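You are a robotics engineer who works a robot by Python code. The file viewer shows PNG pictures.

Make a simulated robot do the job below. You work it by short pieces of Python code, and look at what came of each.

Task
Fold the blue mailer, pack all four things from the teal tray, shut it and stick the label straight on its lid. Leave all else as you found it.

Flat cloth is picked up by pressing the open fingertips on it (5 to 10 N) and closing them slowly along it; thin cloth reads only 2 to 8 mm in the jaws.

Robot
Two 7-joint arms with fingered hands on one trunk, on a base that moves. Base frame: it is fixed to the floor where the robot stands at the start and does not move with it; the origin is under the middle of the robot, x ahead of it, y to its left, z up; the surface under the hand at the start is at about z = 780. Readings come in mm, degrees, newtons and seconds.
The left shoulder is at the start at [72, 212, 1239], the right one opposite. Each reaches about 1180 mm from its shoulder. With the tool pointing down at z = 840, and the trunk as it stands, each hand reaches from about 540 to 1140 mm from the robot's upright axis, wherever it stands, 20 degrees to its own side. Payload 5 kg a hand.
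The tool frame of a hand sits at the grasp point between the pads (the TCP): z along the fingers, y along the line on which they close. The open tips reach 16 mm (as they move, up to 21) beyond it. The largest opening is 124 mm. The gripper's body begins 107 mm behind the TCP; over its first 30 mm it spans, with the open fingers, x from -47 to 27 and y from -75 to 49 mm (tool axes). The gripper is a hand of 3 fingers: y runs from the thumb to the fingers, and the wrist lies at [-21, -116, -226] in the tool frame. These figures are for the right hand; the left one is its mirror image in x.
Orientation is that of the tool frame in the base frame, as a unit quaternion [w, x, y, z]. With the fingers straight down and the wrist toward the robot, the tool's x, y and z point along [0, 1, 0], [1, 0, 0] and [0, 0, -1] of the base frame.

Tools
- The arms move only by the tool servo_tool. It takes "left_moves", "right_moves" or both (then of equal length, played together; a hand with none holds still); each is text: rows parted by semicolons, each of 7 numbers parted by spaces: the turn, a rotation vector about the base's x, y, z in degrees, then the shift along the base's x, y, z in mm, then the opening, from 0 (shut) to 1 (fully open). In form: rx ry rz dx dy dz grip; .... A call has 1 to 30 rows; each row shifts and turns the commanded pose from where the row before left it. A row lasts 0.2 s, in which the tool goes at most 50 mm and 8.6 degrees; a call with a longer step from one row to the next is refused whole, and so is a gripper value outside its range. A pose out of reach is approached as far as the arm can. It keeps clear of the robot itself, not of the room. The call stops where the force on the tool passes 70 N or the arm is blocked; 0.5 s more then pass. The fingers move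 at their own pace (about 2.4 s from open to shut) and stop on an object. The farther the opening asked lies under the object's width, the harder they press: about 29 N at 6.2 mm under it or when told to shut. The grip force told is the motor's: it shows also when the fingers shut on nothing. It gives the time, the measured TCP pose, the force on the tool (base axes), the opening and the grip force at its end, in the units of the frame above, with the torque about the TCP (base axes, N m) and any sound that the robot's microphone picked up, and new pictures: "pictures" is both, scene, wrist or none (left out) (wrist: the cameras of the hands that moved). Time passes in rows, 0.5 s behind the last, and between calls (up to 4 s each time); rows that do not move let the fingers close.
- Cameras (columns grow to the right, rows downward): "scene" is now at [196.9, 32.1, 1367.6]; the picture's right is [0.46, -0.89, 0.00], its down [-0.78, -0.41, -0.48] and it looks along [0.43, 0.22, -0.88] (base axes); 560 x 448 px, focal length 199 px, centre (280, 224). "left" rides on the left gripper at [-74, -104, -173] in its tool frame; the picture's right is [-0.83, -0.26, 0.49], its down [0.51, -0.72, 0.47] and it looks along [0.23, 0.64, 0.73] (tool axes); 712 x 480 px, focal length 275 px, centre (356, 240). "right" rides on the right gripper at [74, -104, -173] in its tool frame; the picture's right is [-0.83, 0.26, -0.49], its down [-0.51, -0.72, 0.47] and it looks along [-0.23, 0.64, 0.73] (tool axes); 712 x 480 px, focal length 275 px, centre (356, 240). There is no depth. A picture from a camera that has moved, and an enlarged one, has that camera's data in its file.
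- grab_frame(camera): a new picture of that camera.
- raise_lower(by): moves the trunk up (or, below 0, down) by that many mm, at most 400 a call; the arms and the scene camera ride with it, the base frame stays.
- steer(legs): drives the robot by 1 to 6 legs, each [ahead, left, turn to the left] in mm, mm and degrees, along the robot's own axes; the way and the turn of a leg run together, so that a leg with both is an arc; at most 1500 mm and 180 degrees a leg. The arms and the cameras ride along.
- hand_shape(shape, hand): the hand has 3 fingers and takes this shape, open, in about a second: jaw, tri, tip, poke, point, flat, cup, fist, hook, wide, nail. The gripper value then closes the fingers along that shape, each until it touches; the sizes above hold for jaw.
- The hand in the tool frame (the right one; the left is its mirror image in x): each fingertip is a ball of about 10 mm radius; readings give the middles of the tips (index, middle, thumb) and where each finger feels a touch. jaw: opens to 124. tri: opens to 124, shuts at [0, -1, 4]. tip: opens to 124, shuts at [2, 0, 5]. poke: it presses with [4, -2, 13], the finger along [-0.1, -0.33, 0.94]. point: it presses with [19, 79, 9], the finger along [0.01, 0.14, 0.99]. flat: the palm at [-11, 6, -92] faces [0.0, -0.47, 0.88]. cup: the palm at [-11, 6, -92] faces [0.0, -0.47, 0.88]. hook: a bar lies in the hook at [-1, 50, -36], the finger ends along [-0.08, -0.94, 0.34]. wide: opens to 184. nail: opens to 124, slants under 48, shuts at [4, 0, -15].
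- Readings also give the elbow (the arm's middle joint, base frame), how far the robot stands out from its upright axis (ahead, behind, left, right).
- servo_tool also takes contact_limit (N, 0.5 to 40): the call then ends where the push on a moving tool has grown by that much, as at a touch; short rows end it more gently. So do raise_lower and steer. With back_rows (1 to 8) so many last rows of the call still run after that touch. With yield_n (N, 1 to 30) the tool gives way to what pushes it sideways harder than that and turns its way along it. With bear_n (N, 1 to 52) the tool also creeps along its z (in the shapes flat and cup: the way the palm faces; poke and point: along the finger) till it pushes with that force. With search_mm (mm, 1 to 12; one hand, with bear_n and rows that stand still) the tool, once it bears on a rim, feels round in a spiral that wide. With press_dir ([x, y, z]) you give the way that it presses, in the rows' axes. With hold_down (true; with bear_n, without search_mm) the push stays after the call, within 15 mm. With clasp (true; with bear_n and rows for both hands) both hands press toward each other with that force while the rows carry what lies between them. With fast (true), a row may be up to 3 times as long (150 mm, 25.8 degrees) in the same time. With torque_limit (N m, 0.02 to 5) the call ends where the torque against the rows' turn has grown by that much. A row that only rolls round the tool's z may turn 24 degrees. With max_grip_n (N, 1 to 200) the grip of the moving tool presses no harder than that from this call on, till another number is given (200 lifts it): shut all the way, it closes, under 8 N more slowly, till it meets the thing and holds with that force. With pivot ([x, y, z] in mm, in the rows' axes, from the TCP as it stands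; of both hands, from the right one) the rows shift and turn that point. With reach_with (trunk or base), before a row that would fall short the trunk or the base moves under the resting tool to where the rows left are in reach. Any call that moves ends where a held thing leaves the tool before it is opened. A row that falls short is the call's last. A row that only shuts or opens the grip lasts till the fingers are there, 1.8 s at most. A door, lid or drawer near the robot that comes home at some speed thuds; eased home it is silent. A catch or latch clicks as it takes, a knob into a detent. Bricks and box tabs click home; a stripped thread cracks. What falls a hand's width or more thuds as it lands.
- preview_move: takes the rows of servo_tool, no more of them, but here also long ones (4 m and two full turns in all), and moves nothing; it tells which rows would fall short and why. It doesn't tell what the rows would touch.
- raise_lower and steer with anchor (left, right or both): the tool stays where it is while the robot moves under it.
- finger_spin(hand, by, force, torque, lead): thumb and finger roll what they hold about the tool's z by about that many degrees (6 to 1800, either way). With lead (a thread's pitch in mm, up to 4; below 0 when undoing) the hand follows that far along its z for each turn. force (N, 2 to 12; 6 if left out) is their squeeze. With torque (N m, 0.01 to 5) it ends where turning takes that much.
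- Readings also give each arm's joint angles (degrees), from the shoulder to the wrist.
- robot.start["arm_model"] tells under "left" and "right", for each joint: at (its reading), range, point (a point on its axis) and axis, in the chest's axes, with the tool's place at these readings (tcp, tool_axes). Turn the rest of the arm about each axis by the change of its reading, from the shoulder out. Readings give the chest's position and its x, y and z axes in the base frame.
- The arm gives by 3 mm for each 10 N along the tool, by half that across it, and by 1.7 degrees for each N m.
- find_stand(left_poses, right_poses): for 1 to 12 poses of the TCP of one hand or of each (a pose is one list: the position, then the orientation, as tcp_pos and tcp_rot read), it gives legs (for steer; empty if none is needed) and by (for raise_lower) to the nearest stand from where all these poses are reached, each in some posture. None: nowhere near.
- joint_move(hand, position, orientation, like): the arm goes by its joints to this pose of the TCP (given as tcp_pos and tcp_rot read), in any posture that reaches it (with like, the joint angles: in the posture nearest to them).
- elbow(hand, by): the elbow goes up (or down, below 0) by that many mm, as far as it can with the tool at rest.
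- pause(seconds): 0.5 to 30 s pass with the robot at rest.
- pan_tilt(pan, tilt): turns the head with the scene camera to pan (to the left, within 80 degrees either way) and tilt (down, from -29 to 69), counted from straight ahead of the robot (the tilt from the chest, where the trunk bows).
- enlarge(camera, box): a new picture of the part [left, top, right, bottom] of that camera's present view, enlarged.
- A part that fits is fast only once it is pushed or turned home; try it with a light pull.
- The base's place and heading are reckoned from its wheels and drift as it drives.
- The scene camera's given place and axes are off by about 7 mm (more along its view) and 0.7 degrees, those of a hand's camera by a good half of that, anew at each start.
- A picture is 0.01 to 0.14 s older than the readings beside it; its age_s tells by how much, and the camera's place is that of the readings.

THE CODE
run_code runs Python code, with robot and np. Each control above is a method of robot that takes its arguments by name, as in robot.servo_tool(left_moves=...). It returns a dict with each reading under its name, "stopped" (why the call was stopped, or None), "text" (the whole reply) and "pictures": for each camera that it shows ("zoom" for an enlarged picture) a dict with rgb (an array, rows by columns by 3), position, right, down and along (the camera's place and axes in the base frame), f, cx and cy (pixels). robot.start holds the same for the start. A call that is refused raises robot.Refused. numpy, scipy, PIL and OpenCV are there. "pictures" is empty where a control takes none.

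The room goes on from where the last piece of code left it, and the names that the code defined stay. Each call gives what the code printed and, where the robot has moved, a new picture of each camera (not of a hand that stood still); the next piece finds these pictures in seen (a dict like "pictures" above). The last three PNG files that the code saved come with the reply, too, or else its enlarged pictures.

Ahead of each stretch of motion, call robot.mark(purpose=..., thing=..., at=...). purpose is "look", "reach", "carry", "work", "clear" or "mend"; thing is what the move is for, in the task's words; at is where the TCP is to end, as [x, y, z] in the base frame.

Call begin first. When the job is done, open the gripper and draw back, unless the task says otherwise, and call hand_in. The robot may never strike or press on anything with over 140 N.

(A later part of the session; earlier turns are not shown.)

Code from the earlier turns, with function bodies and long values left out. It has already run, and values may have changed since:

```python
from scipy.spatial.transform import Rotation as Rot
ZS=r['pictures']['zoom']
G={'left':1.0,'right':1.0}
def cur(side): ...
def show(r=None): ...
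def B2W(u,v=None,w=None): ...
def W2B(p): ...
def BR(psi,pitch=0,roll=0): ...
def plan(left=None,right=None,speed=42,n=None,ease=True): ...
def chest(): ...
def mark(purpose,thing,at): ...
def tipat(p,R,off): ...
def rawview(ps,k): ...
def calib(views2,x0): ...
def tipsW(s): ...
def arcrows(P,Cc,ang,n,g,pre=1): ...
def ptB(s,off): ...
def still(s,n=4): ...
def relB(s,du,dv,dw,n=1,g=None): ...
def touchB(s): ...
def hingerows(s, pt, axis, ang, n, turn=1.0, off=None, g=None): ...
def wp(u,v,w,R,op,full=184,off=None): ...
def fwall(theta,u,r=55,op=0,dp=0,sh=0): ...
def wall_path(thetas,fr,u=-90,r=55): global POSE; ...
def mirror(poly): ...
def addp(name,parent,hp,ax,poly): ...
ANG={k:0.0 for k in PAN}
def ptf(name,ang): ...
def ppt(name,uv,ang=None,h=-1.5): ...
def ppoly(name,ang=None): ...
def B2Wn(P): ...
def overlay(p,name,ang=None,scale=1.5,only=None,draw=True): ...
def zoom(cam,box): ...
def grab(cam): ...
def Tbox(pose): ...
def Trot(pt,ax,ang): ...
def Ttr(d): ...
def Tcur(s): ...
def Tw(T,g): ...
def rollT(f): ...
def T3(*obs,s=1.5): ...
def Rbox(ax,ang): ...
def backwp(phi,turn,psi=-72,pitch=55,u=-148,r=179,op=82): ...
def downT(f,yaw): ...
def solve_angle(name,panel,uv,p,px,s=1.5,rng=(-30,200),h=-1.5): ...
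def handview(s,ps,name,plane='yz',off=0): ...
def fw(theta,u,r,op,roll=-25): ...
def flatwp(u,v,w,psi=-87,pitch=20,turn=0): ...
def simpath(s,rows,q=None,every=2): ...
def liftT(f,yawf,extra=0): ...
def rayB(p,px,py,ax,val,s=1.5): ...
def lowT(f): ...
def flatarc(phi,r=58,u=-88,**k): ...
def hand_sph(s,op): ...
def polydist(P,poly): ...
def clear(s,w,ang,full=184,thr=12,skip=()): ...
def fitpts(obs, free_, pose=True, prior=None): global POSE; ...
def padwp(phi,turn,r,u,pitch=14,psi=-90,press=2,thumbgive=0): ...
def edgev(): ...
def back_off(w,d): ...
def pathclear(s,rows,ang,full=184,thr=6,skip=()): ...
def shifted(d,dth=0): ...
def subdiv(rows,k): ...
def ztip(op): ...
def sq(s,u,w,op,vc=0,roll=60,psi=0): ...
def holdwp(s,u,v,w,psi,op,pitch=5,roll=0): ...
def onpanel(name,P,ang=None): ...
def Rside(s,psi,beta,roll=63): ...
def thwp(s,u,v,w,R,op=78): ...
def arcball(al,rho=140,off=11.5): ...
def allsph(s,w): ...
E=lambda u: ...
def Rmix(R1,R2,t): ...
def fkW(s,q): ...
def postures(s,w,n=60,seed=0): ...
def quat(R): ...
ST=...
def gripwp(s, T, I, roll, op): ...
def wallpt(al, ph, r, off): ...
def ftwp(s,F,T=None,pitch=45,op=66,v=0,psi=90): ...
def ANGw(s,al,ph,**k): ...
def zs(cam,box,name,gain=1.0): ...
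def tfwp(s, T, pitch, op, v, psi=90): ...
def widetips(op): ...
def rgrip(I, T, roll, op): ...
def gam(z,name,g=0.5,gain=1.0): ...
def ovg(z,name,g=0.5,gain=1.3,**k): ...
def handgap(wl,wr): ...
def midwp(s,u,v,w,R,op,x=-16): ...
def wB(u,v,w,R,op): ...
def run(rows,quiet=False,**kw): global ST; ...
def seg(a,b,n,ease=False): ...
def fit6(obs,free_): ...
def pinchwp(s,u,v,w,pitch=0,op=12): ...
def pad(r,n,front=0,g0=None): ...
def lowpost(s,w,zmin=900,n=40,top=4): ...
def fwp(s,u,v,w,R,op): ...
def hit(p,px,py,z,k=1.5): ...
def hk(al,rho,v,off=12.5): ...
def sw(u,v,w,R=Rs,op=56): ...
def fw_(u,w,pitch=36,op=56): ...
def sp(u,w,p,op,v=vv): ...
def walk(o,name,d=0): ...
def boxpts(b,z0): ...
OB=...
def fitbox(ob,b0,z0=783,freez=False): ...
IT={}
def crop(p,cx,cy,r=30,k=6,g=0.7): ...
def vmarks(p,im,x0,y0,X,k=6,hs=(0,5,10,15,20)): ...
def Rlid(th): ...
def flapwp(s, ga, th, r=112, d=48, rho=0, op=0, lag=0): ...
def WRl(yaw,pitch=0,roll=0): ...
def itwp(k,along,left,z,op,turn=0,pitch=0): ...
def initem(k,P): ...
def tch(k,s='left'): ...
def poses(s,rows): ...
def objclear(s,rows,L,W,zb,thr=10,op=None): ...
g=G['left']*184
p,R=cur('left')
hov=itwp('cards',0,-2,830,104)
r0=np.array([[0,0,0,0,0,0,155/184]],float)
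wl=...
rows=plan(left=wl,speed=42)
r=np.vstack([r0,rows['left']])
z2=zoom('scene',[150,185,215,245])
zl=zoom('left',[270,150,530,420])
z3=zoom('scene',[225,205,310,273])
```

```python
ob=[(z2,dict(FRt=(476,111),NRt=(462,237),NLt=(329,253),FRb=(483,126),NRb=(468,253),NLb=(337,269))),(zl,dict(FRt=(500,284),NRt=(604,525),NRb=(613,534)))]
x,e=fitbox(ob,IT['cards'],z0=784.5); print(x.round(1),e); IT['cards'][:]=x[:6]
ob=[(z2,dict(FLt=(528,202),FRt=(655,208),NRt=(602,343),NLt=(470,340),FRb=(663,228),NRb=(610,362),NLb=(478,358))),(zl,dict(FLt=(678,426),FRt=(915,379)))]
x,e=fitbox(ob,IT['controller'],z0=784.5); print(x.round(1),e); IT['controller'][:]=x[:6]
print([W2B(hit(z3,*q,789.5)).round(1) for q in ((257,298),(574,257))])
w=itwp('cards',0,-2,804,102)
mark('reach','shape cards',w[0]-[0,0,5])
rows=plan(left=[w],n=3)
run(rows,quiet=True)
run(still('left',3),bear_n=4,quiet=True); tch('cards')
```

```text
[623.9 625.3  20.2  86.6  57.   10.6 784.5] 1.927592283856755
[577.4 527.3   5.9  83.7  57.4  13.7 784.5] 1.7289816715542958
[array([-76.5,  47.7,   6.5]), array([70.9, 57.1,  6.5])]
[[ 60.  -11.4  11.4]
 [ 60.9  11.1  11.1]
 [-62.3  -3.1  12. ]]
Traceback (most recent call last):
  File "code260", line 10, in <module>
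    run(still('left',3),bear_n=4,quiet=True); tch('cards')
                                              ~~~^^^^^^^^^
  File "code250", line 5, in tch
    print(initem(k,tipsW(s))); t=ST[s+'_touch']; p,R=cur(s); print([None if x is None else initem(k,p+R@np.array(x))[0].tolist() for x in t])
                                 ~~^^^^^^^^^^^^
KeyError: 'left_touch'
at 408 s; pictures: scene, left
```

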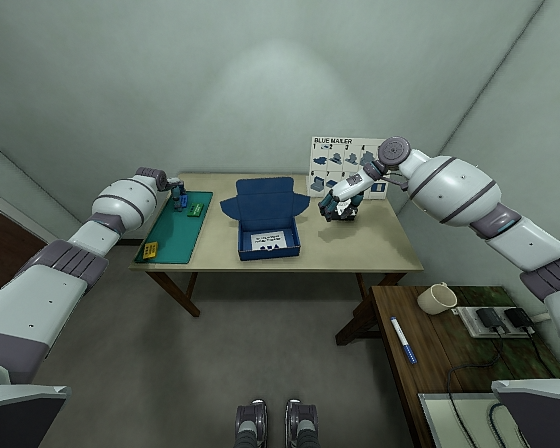

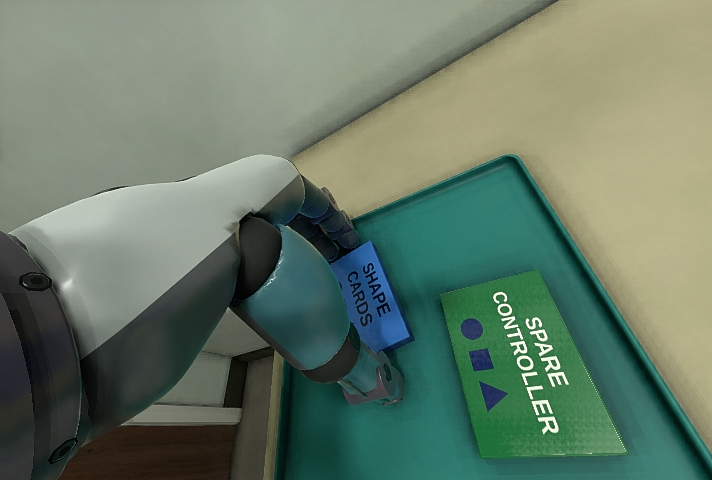

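```python
def tch(k,s='left'):
    print(initem(k,tipsW(s))); t=ST.get(s+'_touch') or []; p,R=cur(s); print([None if x is None else initem(k,p+R@np.array(x))[0].tolist() for x in t])
show()
mark('work','shape cards',cur('left')[0])
r=np.array([[0,0,0,0,0,0,70/184]]*5,float)
run({'left':r},bear_n=3,max_grip_n=10)
tch('cards')
```

```text
t 407.7 stopped: None
  left [624.7 622.3 799.3] box [-426.4  299.5   16.3] F [0.7, 0.4, 0.3] T [-0.02, 0.01, -0.02] open 102.6 0.1 q [61, 35, -40, 49, 40, -47, 17] elb [83, 515, 1101]
  right [ 448.6 -112.7  991.8] box [241.2 -54.7 208.8] F [-0.2, -0.1, -0.4] T [-0.02, 0.01, -0.02] open 37.6 0.2 q [63, 51, -51, 97, 105, -79, -66] elb [176, -519, 1159]
   | left_mean force: [0.02, -0.19, -0.14]
   | left_fingertips: [[-8.2, 60.3, 5.1], [14.3, 61.1, 5.4], [-0.1, -62.0, 4.1]]
   | right_mean force: [-0.29, 0.11, -0.02]
   | right_fingertips: [[8.7, 28.7, 5.0], [-14.7, 29.8, 4.5], [0.2, -29.8, 3.9]]
   | left joints allow a turn about the tool's z of: [40.0, -70.0]
t 409.9 stopped: None
  left [625.2 622.4 798.9] box [-426.4  300.    15.9] F [-0.9, -0.3, 4.0] T [0.07, -0.08, -0.02] open 83.1 10.5 q [61, 35, -40, 48, 40, -47, 17] elb [80, 515, 1100]
  right [ 448.3 -112.9  991.8] box [241.4 -55.  208.8] F [0.3, 1.1, 0.1] T [0.02, 0.02, -0.02] open 37.6 0.0 q [63, 51, -51, 97, 105, -79, -66] elb [176, -519, 1159]
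   | left_mean force: [-0.37, -0.12, 3.45]
   | left_fingertips: [[-7.5, 48.8, 5.0], [15.5, 49.8, 4.3], [-0.8, -54.5, 4.6]]
   | left_touch: [[-7.6, 41.9, 4.8], [13.0, 46.9, 9.9], [0.2, -46.7, 3.9]]
   | right_mean force: [0.17, -0.13, -0.04]
   | right_fingertips: [[8.7, 28.7, 5.0], [-14.7, 29.8, 4.5], [0.2, -29.8, 3.9]]
   | left joints allow a turn about the tool's z of: [40.0, -70.0]
[[ 49.1 -10.8  11.3]
 [ 50.1  12.2  12.1]
 [-54.2  -3.9  10.8]]
[[42.2, -10.9, 11.5], [47.2, 9.7, 6.4], [-46.4, -2.9, 11.6]]
at 410 s; pictures: scene, left
```

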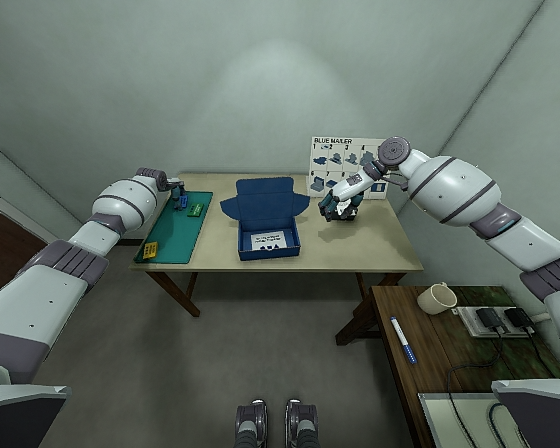

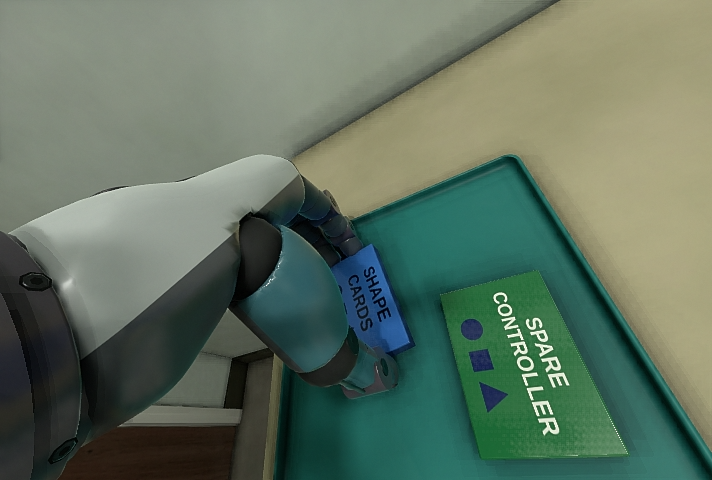

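```python
def carry(name,L,W,zb,wend,uv=(0,0),psi=-87.5,via=None):
    p,R=cur('left'); op0=ST['left_opening'] if 'left_opening' in ST else None
    g=G['left']*184
    mark('carry',name,B2W(*uv,wend))
    run({'left':np.array([[0,0,0,0,0,dz,G['left']] for dz in (6,10,14)],float)},quiet=True)
    t=ST.get('left_touch'); print('after lift',t,[k for k in ST if 'open' in k],ST.get('left_opening'))
    if ST['stopped'] or not t or t[2] is None or (t[0] is None and t[1] is None) or (op0 and abs(ST['left_opening']-op0)>3): show(); return False
    wl=via(g)+[wB(uv[0]-35,uv[1]-5,112,BR(psi),g),wB(*uv,94,BR(psi),g),wB(*uv,wend+8,BR(psi),g)]
    rows=plan(left=wl,speed=38); print(len(rows['left']))
    objclear('left',rows['left'],L,W,zb,thr=8,op=L)
    run(rows,quiet=True)
    if ST['stopped']: show(); return False
    run({'left':np.array([[0,0,0,0,0,-4,G['left']]]*4,float)},contact_limit=2.5)
    touchB('left'); print(W2B(tipsW('left')).round(1)); return True
ok=carry('shape cards',88,57,15,21.5,(1,-2),via=lambda g:[wB(-375,150,95,BR(-22),g),wB(-275,5,114,BR(-62),g),wB(-160,-18,114,BR(-85),g)])
z3=zoom('scene',[215,195,315,275]); ovg(z3,'a.png',0.7,1.2,draw=False)
```

```text
after lift [[-8.2, 41.5, 5.2], [16.6, 41.3, 4.3], [0.4, -46.0, 3.5]] ['left_opening', 'right_opening'] 83.1
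22
t 417.0 stopped: stopped in row 3 (left hand): the force on the tool changed by as much as was asked; the commanded pose now lies on the row's line, as far along as the tool got
  left [438.6 132.  807.6] box [ 1.8 -3.2 24.6] F [-0.3, 0.2, 1.4] T [-0.1, -0.04, -0.02] open 86.3 10.0 q [52, 32, -54, 90, 73, -64, -43] elb [49, 484, 1038]
  right [ 448.7 -112.7  991.6] box [241.3 -54.6 208.6] F [-0.4, -0.1, -0.1] T [-0.01, -0.03, 0.02] open 37.6 0.0 q [63, 51, -51, 97, 105, -79, -66] elb [170, -520, 1159]
   | left_fingertips: [[-7.5, 48.8, 5.0], [15.4, 50.7, 3.8], [-0.8, -54.5, 4.6]]
   | left_touch: [[-7.3, 41.5, 4.5], [14.5, 44.7, 8.2], [0.0, -45.7, 3.9]]
   | right_fingertips: [[8.7, 28.7, 5.0], [-14.7, 29.8, 4.5], [0.2, -29.8, 3.9]]
   | left joints allow a turn about the tool's z of: [150.0, -180.0]
   | stopped in row 3 (left hand): the force on the tool changed by as much as was asked; the commanded pose now lies on the row's line, as far along as the tool got
left touch [[-7.3, 41.5, 4.5], [14.5, 44.7, 8.2], [0.0, -45.7, 3.9]]
   -> [43.6 -8.5 20.2]
   -> [45.8 13.4 16.5]
   -> [-43.8  -5.4  20.6]
[[ 50.9  -8.3  19.7]
 [ 51.7  14.6  20.9]
 [-52.6  -6.6  19.9]]
at 417 s; pictures: scene, left, a.png
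```

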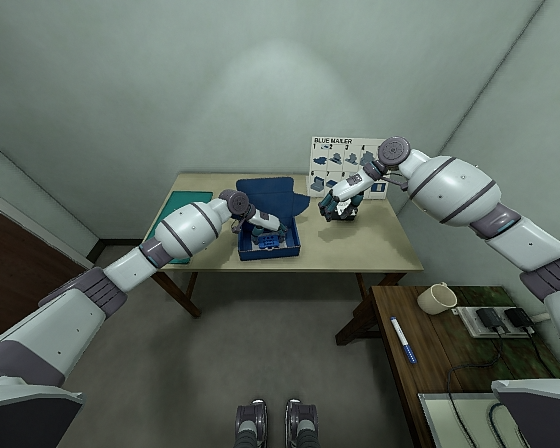

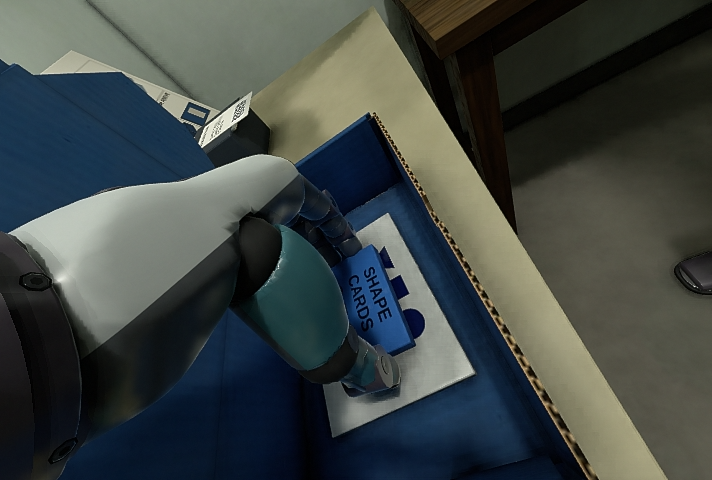

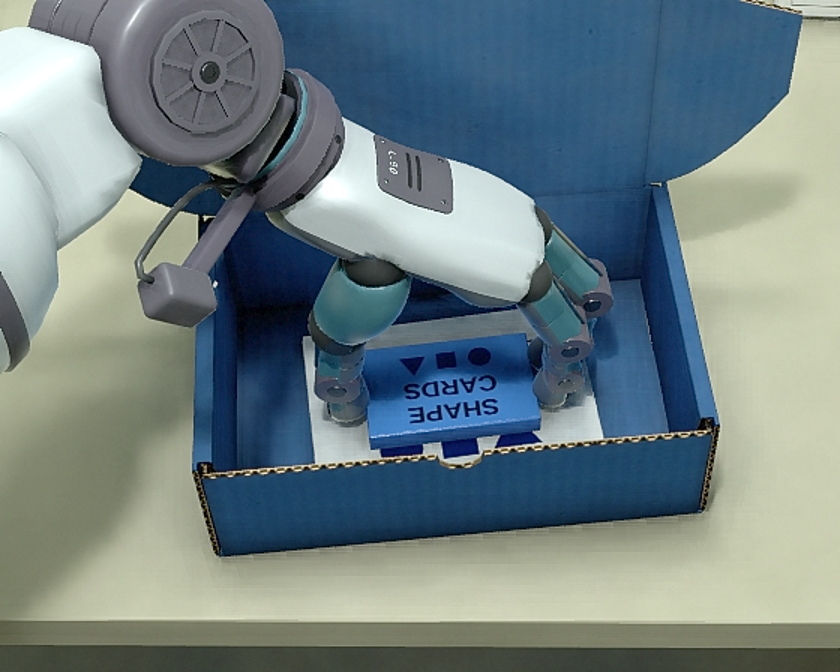

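```python
def fetch(prev_name,name,k,op_rel,op,via,turn=0,left=-2,along=0,shut=60):
    p,R=cur('left')
    mark('clear',prev_name,p+[0,0,85])
    hov=itwp(k,along,left,832,op,turn); low=itwp(k,along,left,802,op,turn)
    G['left']=op_rel/184
    wl=[(p+[0,0,108-24-W2B(p)[2]+12],R,op_rel/184),wB(-30,-8,112,BR(-87.5),op_rel)]+via+[hov,low]
    r=np.vstack([[[0,0,0,0,0,0,op_rel/184]],plan(left=wl,speed=43)['left']]); print(len(r))
    pathclear('left',r[1:],ANG,thr=8)
    run({'left':r[:4]},quiet=True)
    mark('reach',name,low[0]-[0,0,3])
    run({'left':r[4:]},quiet=True); tch(k)
    if ST['stopped']: show(); return False
    run(still('left',2),bear_n=3,quiet=True)
    mark('work',name,cur('left')[0])
    run({'left':np.array([[0,0,0,0,0,0,shut/184]]*4,float)},bear_n=3,max_grip_n=10); tch(k); return True
fetch('shape cards','spare controller','controller',100,100,[wB(-160,-20,112,BR(-82),100),wB(-275,15,108,BR(-56),100),wB(-340,150,85,BR(-22),100)],shut=66)
z3=zoom('scene',[225,205,310,273]); ovg(z3,'c.png',0.7,1.2,draw=False)
z2=zoom('scene',[135,185,235,275]); ovg(z2,'b.png',0.8,1.1,draw=False)
```

```text
19
[[ 59.7  -8.1  12.7]
 [ 59.9  14.7  13.6]
 [-61.2   0.3  15. ]]
[]
t 426.6 stopped: None
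  left [578.2 526.3 799.3] box [-345.1  230.5   16.3] F [-0.3, 0.1, 3.4] T [0.05, -0.08, 0.03] open 80.6 10.7 q [52, 40, -39, 68, 44, -51, 13] elb [18, 538, 1074]
  right [ 448.4 -112.8  991.6] box [241.3 -54.9 208.6] F [-0.2, 0.5, -0.9] T [0.01, 0.0, 0.0] open 37.6 0.0 q [63, 51, -51, 97, 105, -79, -66] elb [170, -520, 1159]
   | left_mean force: [0.28, 0.32, 2.91]
   | left_fingertips: [[-9.0, 48.2, 5.0], [16.6, 48.6, 5.4], [0.5, -51.9, 3.6]]
   | left_touch: [[-9.0, 40.7, 5.3], [13.1, 43.4, 8.8], [0.1, -44.2, 3.5]]
   | right_mean force: [0.11, 0.08, 0.16]
   | right_fingertips: [[8.7, 28.7, 5.0], [-14.7, 29.8, 4.5], [0.2, -29.8, 3.9]]
   | left joints allow a turn about the tool's z of: [70.0, -120.0]
[[ 48.8 -10.2  11.2]
 [ 49.3  15.4  10.9]
 [-51.2  -0.3  12.8]]
[[41.3, -10.2, 10.9], [44.1, 11.9, 7.5], [-43.5, -0.8, 12.9]]
at 427 s; pictures: scene, left, c.png, b.png
```

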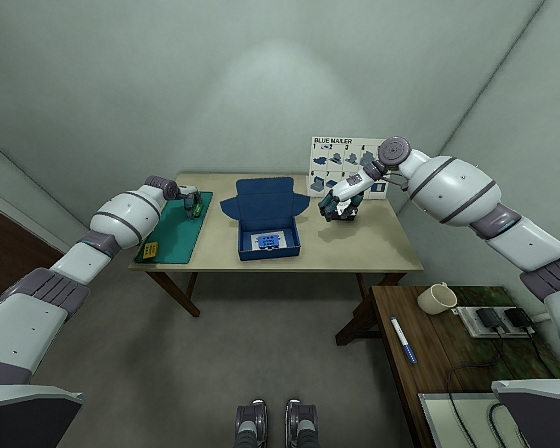

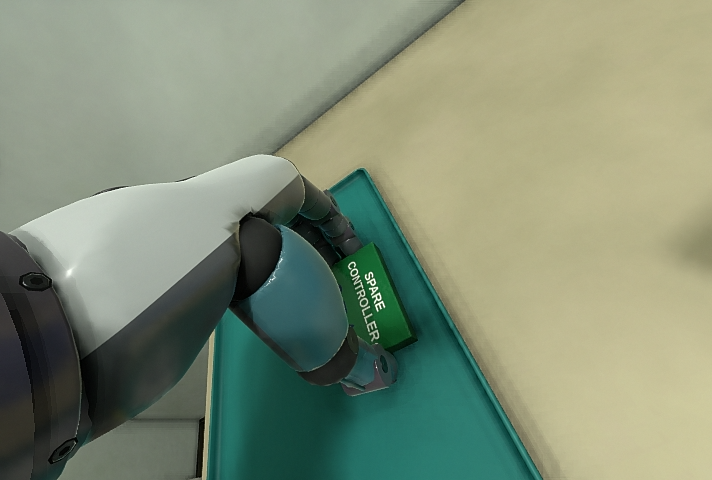

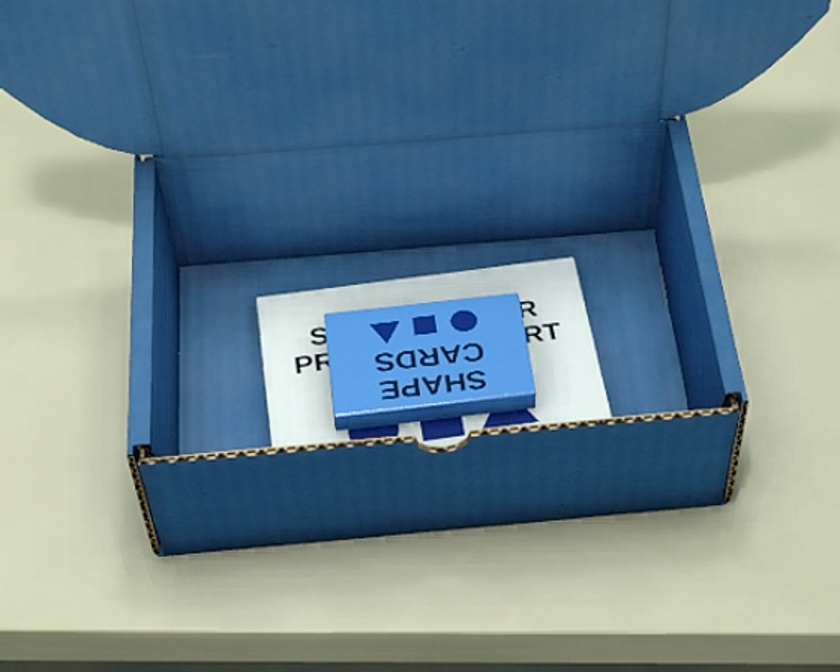

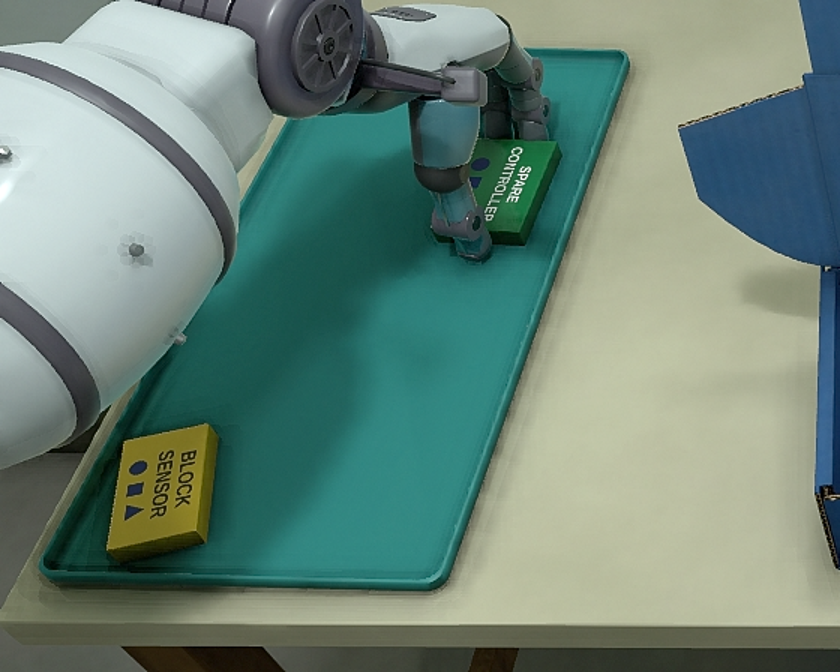

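```python
cc=np.mean([W2B(hit(z3,*q,800.5)) for q in ((325,312),(518,293),(535,392),(334,414))],0); print(cc.round(1))
ok=carry('spare controller',84,57,15,34,(cc[0]+1,cc[1]+1),psi=-89,via=lambda g:[wB(-335,120,92,BR(-30),g),wB(-265,0,114,BR(-64),g),wB(-160,-16,114,BR(-85),g)])
z3=zoom('scene',[215,195,315,275]); ovg(z3,'a.png',0.7,1.2,draw=False)
z2=zoom('scene',[130,232,175,268]); ovg(z2,'b.png',0.8,1.1,draw=False)
```

```text
[-0.9  1.9 17.5]
after lift [[-7.9, 41.3, 4.6], [15.7, 41.1, 5.3], [0.6, -43.9, 4.3]] ['left_opening', 'right_opening'] 80.6
19
17 [ 0.  3. 59.] obj 44 B [(5, 'wrist', 'tuck')]
18 [ 0.  3. 42.] obj 44 B [(5, 'wrist', 'tuck')]
t 433.6 stopped: stopped in row 4 (left hand): the force on the tool changed by as much as was asked; the commanded pose now lies on the row's line, as far along as the tool got
  left [445.9 133.8 819.9] box [ 1.9  4.3 36.9] F [0.0, 0.7, 1.0] T [0.04, 0.0, 0.02] open 79.9 10.0 q [53, 31, -52, 90, 74, -66, -45] elb [52, 480, 1037]
  right [ 448.7 -112.7  991.7] box [241.3 -54.6 208.7] F [-0.5, 0.1, -0.5] T [-0.02, 0.02, -0.01] open 37.6 0.1 q [63, 51, -51, 97, 105, -79, -66] elb [170, -520, 1159]
   | left_fingertips: [[-7.8, 47.6, 4.3], [14.0, 49.7, 5.1], [0.5, -51.9, 3.6]]
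   | left_touch: [[-7.9, 41.4, 4.6], [15.2, 40.8, 4.4], [0.6, -43.4, 4.4]]
   | right_fingertips: [[8.7, 28.7, 5.0], [-14.7, 29.8, 4.5], [0.2, -29.8, 3.9]]
   | left joints allow a turn about the tool's z of: [150.0, -180.0]
   | stopped in row 4 (left hand): the force on the tool changed by as much as was asked; the commanded pose now lies on the row's line, as far along as the tool got
left touch [[-7.9, 41.4, 4.6], [15.2, 40.8, 4.4], [0.6, -43.4, 4.4]]
   -> [43.5 -2.8 32.4]
   -> [42.4 20.3 32.6]
   -> [-41.5   4.   32.4]
[[ 49.6  -2.5  32.7]
 [ 51.3  19.3  31.9]
 [-50.    3.8  33.2]]
at 434 s; pictures: scene, left, a.png, b.png
```

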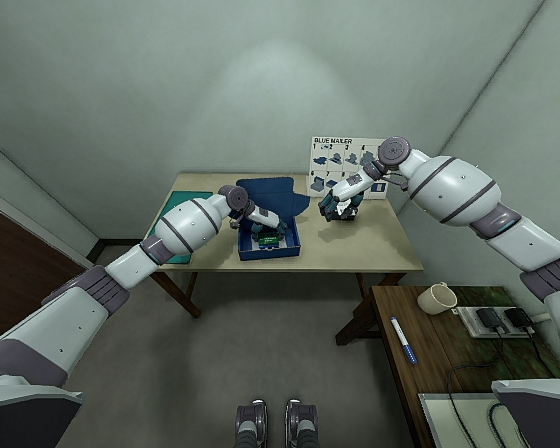

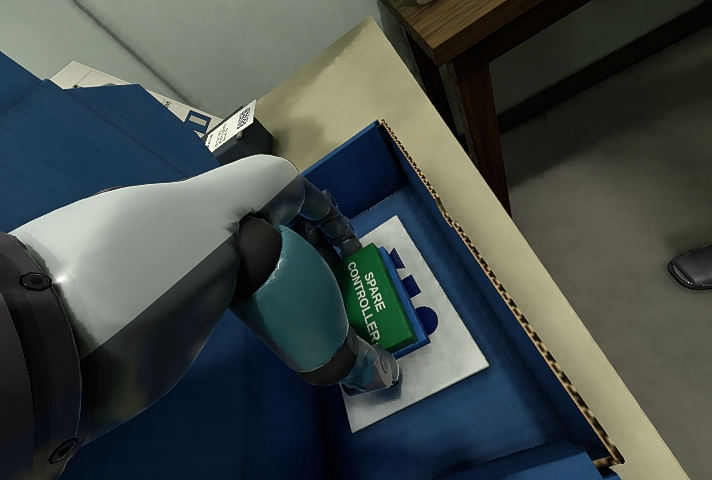

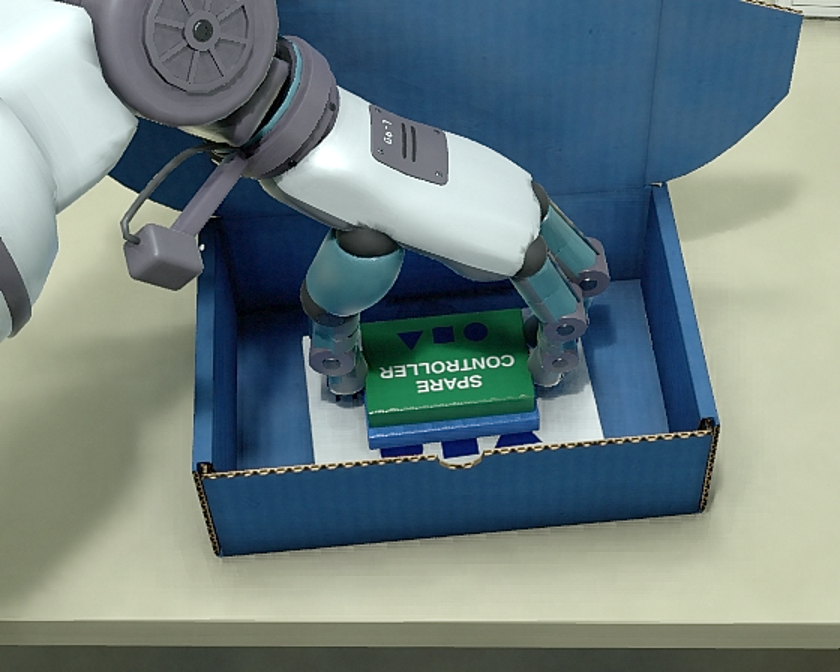

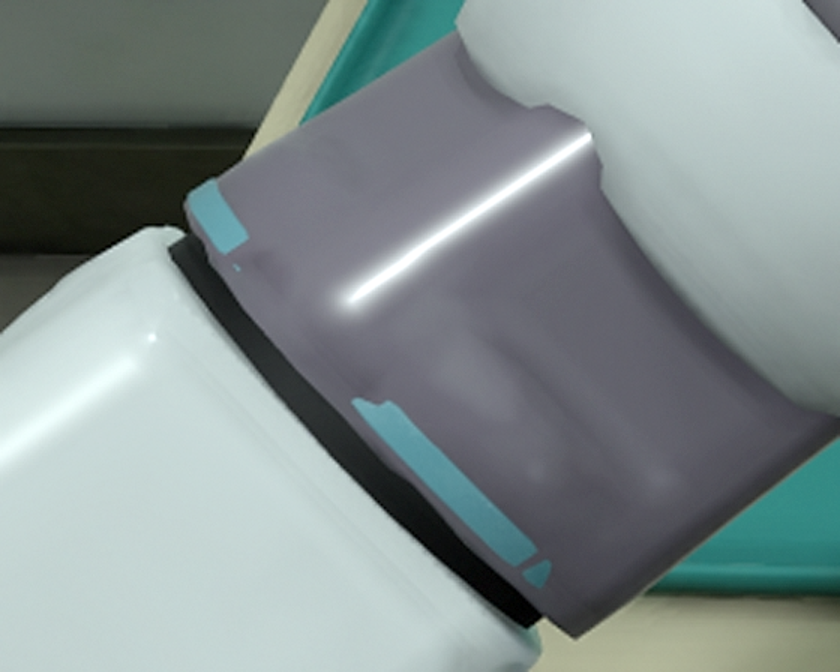

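```python
im,x0,y0=crop(ZS,150,540,r=75,k=6); im.save('a.png'); print(x0,y0)
x,e=fitbox([OB['sensor'][0]],IT['sensor'],z0=784.5); print(x.round(1))
sv=IT['sensor'].copy(); IT['sensor'][:]=x[:6]
for nm,pts in (('near',[(100,605),(180,607),(260,609)]),('left',[(85,562),(110,517),(135,472)])):
    print(nm,initem('sensor',np.array([hit(ZS,*q,795) for q in pts])))
IT['sensor'][:]=sv
```

```text
25 285
[324.2 629.9  24.9  76.   45.7  10.8 784.5]
near [[-46.   33.3  12. ]
 [-58.8  -5.9  12. ]
 [-71.6 -45.1  12. ]]
left [[-16.3  44.5  12. ]
 [  9.8  36.1  12. ]
 [ 37.1  27.3  12. ]]
at 434 s; pictures: a.png
```

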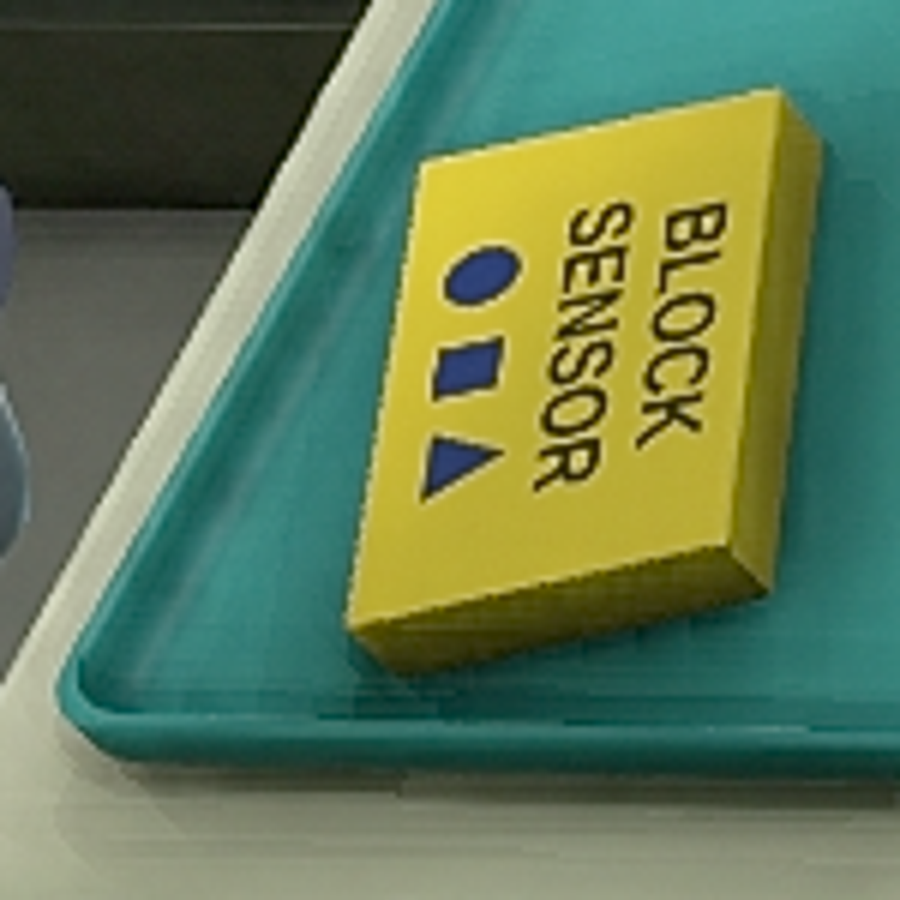

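```python
p,R=cur('left'); mark('clear','spare controller',p+[0,0,70])
hov=itwp('sensor',-10,-6,826,60,-90)
G['left']=97/184
wl=[(p+[0,0,58],R,97/184),wB(-35,-8,112,BR(-87.5),92),wB(-190,-15,112,BR(-85),72),(hov[0]+[8,-70,45],hov[1],60/184),hov]
r=np.vstack([[[0,0,0,0,0,0,97/184]],plan(left=wl,speed=45)['left']]); print(len(r))
pathclear('left',r[1:],ANG,thr=8); simpath('left',r,every=4)
run({'left':r[:3]},quiet=True)
mark('reach','block sensor',hov[0]-[0,0,26])
run({'left':r[3:]})
tch('sensor')
zl=zoom('left',[250,170,510,440]); ovg(zl,'b.png',0.9,1.0,draw=False)
z2=zoom('scene',[130,232,175,268]); ovg(z2,'a.png',0.8,1.1,draw=False)
z3=zoom('scene',[225,205,310,273]); ovg(z3,'c.png',0.7,1.2,draw=False)
```

```text
15
  row 0 [(4, 'wrist', 'tuck')]
0 [53, 31, -52, 90, 74, -66, -45] 0.0 elb [54, 477, 1039] wr [435, 251, 1045]
4 [52, 43, -47, 100, 80, -70, -42] 0.0 elb [5, 552, 1079] wr [392, 340, 1121]
8 [44, 57, -39, 98, 92, -67, -56] 0.0 elb [-90, 623, 1127] wr [338, 509, 1112]
12 [37, 65, -34, 85, 103, -68, -74] 0.0 elb [-142, 649, 1160] wr [293, 675, 1081]
14 [37, 63, -33, 77, 105, -70, -81] 0.0 elb [-137, 645, 1151] wr [288, 721, 1052]
t 438.6 stopped: None
  left [316.7 607.5 826.1] box [-489.1   -2.4   43.1] F [0.0, -0.4, -0.5] T [-0.01, -0.05, -0.02] open 59.5 0.0 q [37, 63, -33, 77, 104, -70, -81] elb [-138, 646, 1150]
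  right [ 448.6 -112.9  991.9] box [241.4 -54.7 208.9] F [0.6, 0.2, -0.1] T [0.02, 0.01, -0.01] open 37.6 0.1 q [63, 51, -51, 97, 105, -79, -66] elb [170, -520, 1159]
   | left_fingertips: [[-8.3, 38.8, 5.2], [15.8, 40.1, 4.7], [-0.1, -41.5, 3.7]]
   | right_fingertips: [[8.7, 28.7, 5.0], [-14.7, 29.8, 4.5], [0.2, -29.8, 3.9]]
   | left joints allow a turn about the tool's z of: [110.0, -220.0]
[[-18.9 -44.4  37.8]
 [  5.2 -45.7  38.2]
 [-10.4  35.9  39.5]]
[]
at 439 s; pictures: scene, left, b.png, a.png, c.png
```

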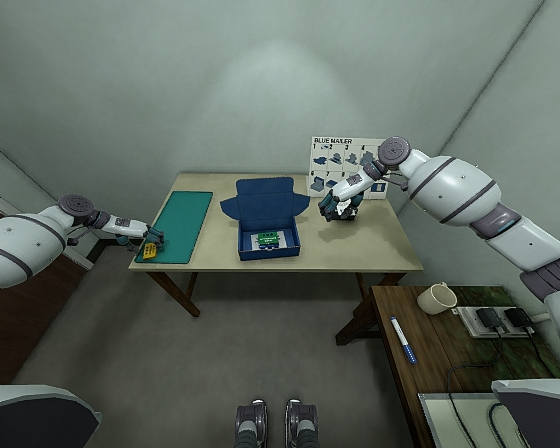

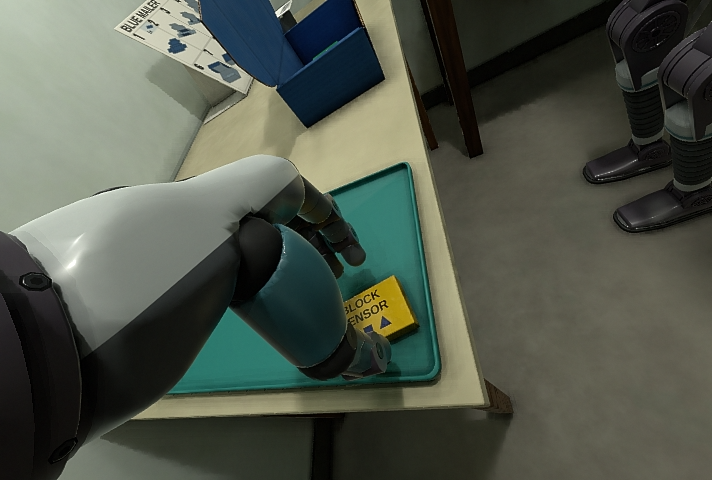

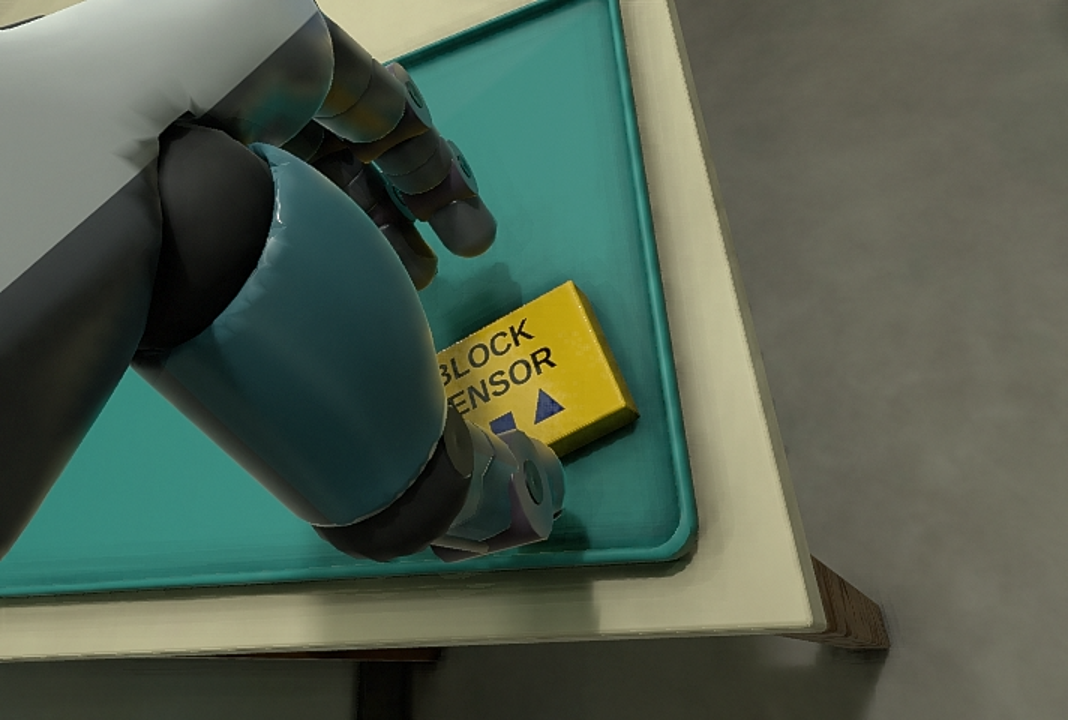

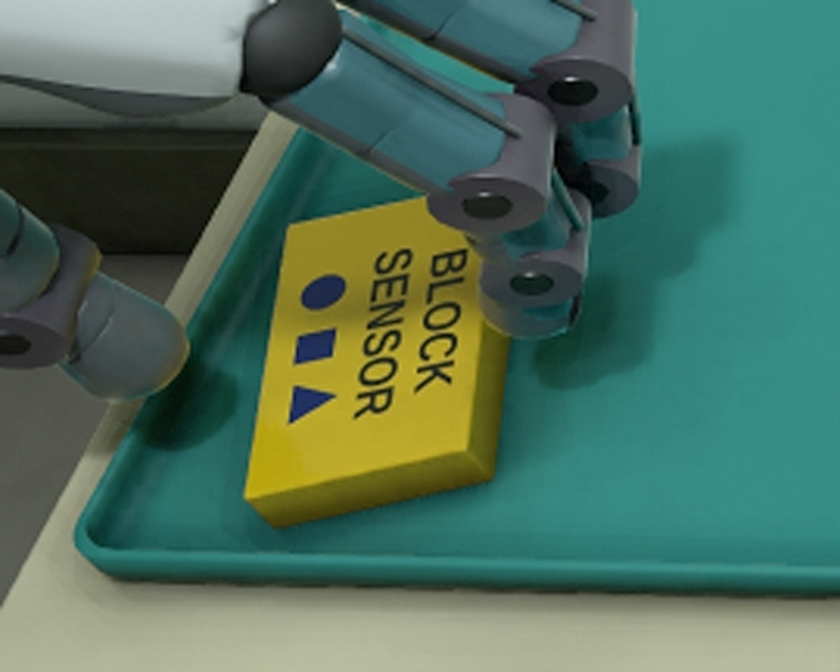

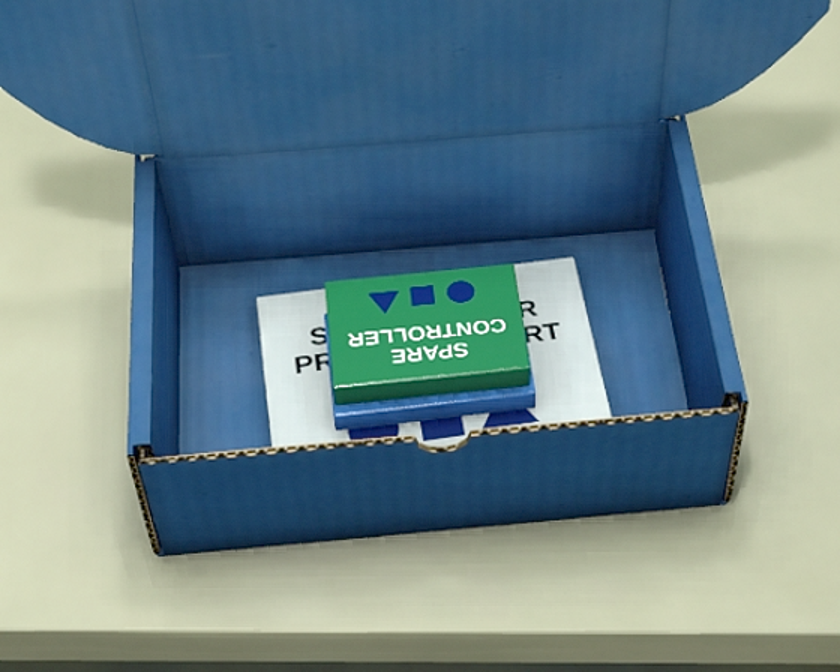

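```python
ob=[(z2,dict(FLt=(287,226),NLt=(245,498),NRt=(467,451),NLb=(275,526),NRb=(495,478))),(zl,dict(NRt=(572,280),NLt=(626,404),NLb=(639,416)))]
x,e=fitbox(ob,IT['sensor'],z0=784.5); print(x.round(1),e); IT['sensor'][:]=x[:6]
print('rim inner edge',initem('sensor',np.array([hit(zl,*q,793) for q in ((640,548),(480,562),(300,574))])))
tch('sensor')
p,R=cur('left'); th=initem('sensor',tipsW('left'))[2]
dl=(x[4]/2+12.5)-th[1]; da=-11-th[0]; c,s=np.cos(np.radians(x[2])),np.sin(np.radians(x[2])); print(da,dl)
w=(p+[da*c-dl*s,da*s+dl*c,803-p[2]],R,G['left'])
mark('reach','block sensor',w[0]-[0,0,3])
run(plan(left=[w],n=3),quiet=True); tch('sensor')
run(still('left',2),bear_n=3); tch('sensor')
```

```text
[322.8 615.2  25.   73.8  44.2  13.3 784.5] 0.9997329501450187
rim inner edge [[-23.7  55.2  10. ]
 [ 21.9  41.5  10. ]
 [ 85.4  21.2  10. ]]
[[-17.3 -43.2  37.8]
 [  6.8 -44.6  38.2]
 [ -8.8  37.1  39.5]]
[]
-2.1999999999999993 -2.524053031655079
[[-20.7 -44.9  13.5]
 [  3.4 -46.3  13.9]
 [-12.2  35.4  15.2]]
[]
t 440.4 stopped: None
  left [314.3 605.8 800.3] box [-488.    -5.1   17.3] F [-0.5, -0.8, 1.5] T [-0.08, -0.03, -0.02] open 59.5 0.0 q [36, 62, -33, 76, 104, -69, -83] elb [-132, 638, 1139]
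  right [ 448.6 -112.8  991.9] box [241.3 -54.7 208.9] F [-0.5, -0.4, -0.1] T [0.02, -0.01, -0.04] open 37.6 0.1 q [63, 51, -51, 97, 105, -79, -66] elb [170, -520, 1159]
   | left_mean force: [-0.04, 0.24, 0.36]
   | left_fingertips: [[-8.3, 38.8, 5.2], [15.8, 40.1, 4.7], [-0.1, -41.5, 3.7]]
   | left_touch: [-, [9.8, 37.7, 15.9], -]
   | right_mean force: [0.6, 0.04, 0.13]
   | right_fingertips: [[8.7, 28.7, 5.0], [-14.7, 29.8, 4.5], [0.2, -29.8, 3.9]]
   | left joints allow a turn about the tool's z of: [110.0, -180.0]
[[-20.1 -43.7  12. ]
 [  4.  -45.1  12.5]
 [-11.7  36.5  13.7]]
[None, [-2.0, -42.7, 1.3], None]
at 440 s; pictures: scene, left
```

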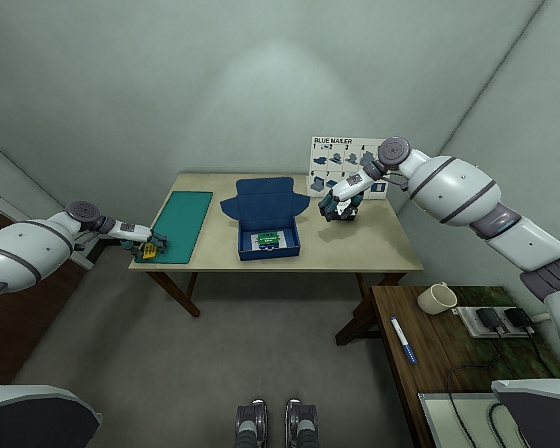

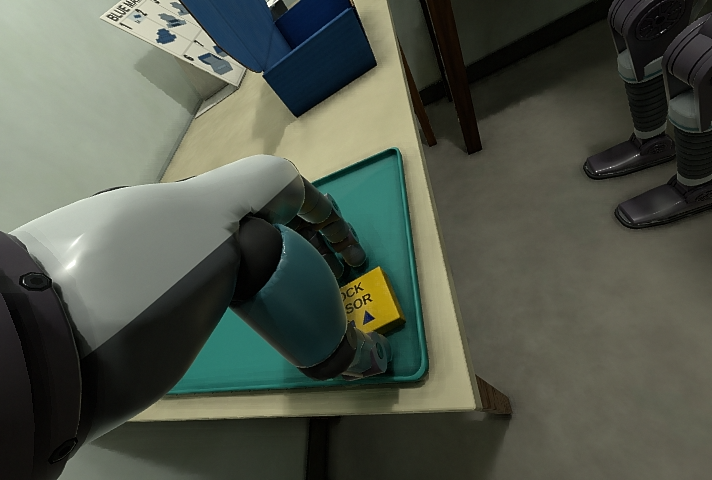

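```python
mark('work','block sensor',cur('left')[0])
run({'left':np.array([[0,0,0,0,0,0,28/184]]*4,float)},bear_n=3,max_grip_n=10,quiet=True); tch('sensor'); print(ST['left_opening'])
cc=np.mean([W2B(hit(z3,*q,814)) for q in ((326,280),(514,262),(530,366),(334,387))],0); print(cc.round(1))
if 38<ST['left_opening']<48:
    ok=carry('block sensor',45,76,15,48,(cc[0],cc[1]-11.5),psi=-88,via=lambda g:[wB(-440,-8,95,BR(-81),g),wB(-300,-12,116,BR(-84),g),wB(-160,-14,116,BR(-87),g)])
z3=zoom('scene',[215,195,315,275]); ovg(z3,'a.png',0.7,1.2,draw=False)
```

```text
[[-20.5 -35.2  11.9]
 [  3.6 -34.7  12.5]
 [-11.7  26.   13.6]]
[[-23.0, -31.2, 7.8], [4.3, -27.9, 13.7], [-11.3, 18.0, 14.1]]
41.8
[-1.  8. 31.]
after lift [[-9.3, 22.0, 5.0], [16.5, 22.3, 4.1], [0.1, -23.3, 3.3]] ['left_opening', 'right_opening'] 41.7
16
t 448.1 stopped: stopped in row 3 (left hand): the force on the tool changed by as much as was asked; the commanded pose now lies on the row's line, as far along as the tool got
  left [436.5 133.  833. ] box [ 0.3 -5.  50. ] F [-1.4, -0.3, 1.2] T [0.05, 0.06, 0.01] open 39.9 9.6 q [52, 32, -51, 93, 73, -67, -42] elb [48, 482, 1035]
  right [ 448.8 -112.7  991.7] box [241.3 -54.5 208.7] F [-0.2, -0.3, 0.2] T [-0.01, -0.03, 0.01] open 37.6 0.1 q [63, 51, -51, 97, 105, -79, -66] elb [170, -520, 1159]
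   | left_fingertips: [[-8.5, 28.7, 5.0], [14.8, 28.3, 5.2], [0.9, -31.3, 4.3]]
   | left_touch: [[-8.8, 22.0, 5.4], [14.9, 20.7, 5.0], [0.3, -24.6, 5.1]]
   | right_fingertips: [[8.7, 28.7, 5.0], [-14.7, 29.8, 4.5], [0.2, -29.8, 3.9]]
   | left joints allow a turn about the tool's z of: [150.0, -180.0]
   | stopped in row 3 (left hand): the force on the tool changed by as much as was asked; the commanded pose now lies on the row's line, as far along as the tool got
left touch [[-8.8, 22.0, 5.4], [14.9, 20.7, 5.0], [0.3, -24.6, 5.1]]
   -> [ 22.6 -13.   44.7]
   -> [20.5 10.6 45.1]
   -> [-24.3  -5.5  44.8]
[[ 29.3 -12.5  45.1]
 [ 28.1  10.8  44.9]
 [-31.   -5.2  45.6]]
at 448 s; pictures: scene, left, a.png
```

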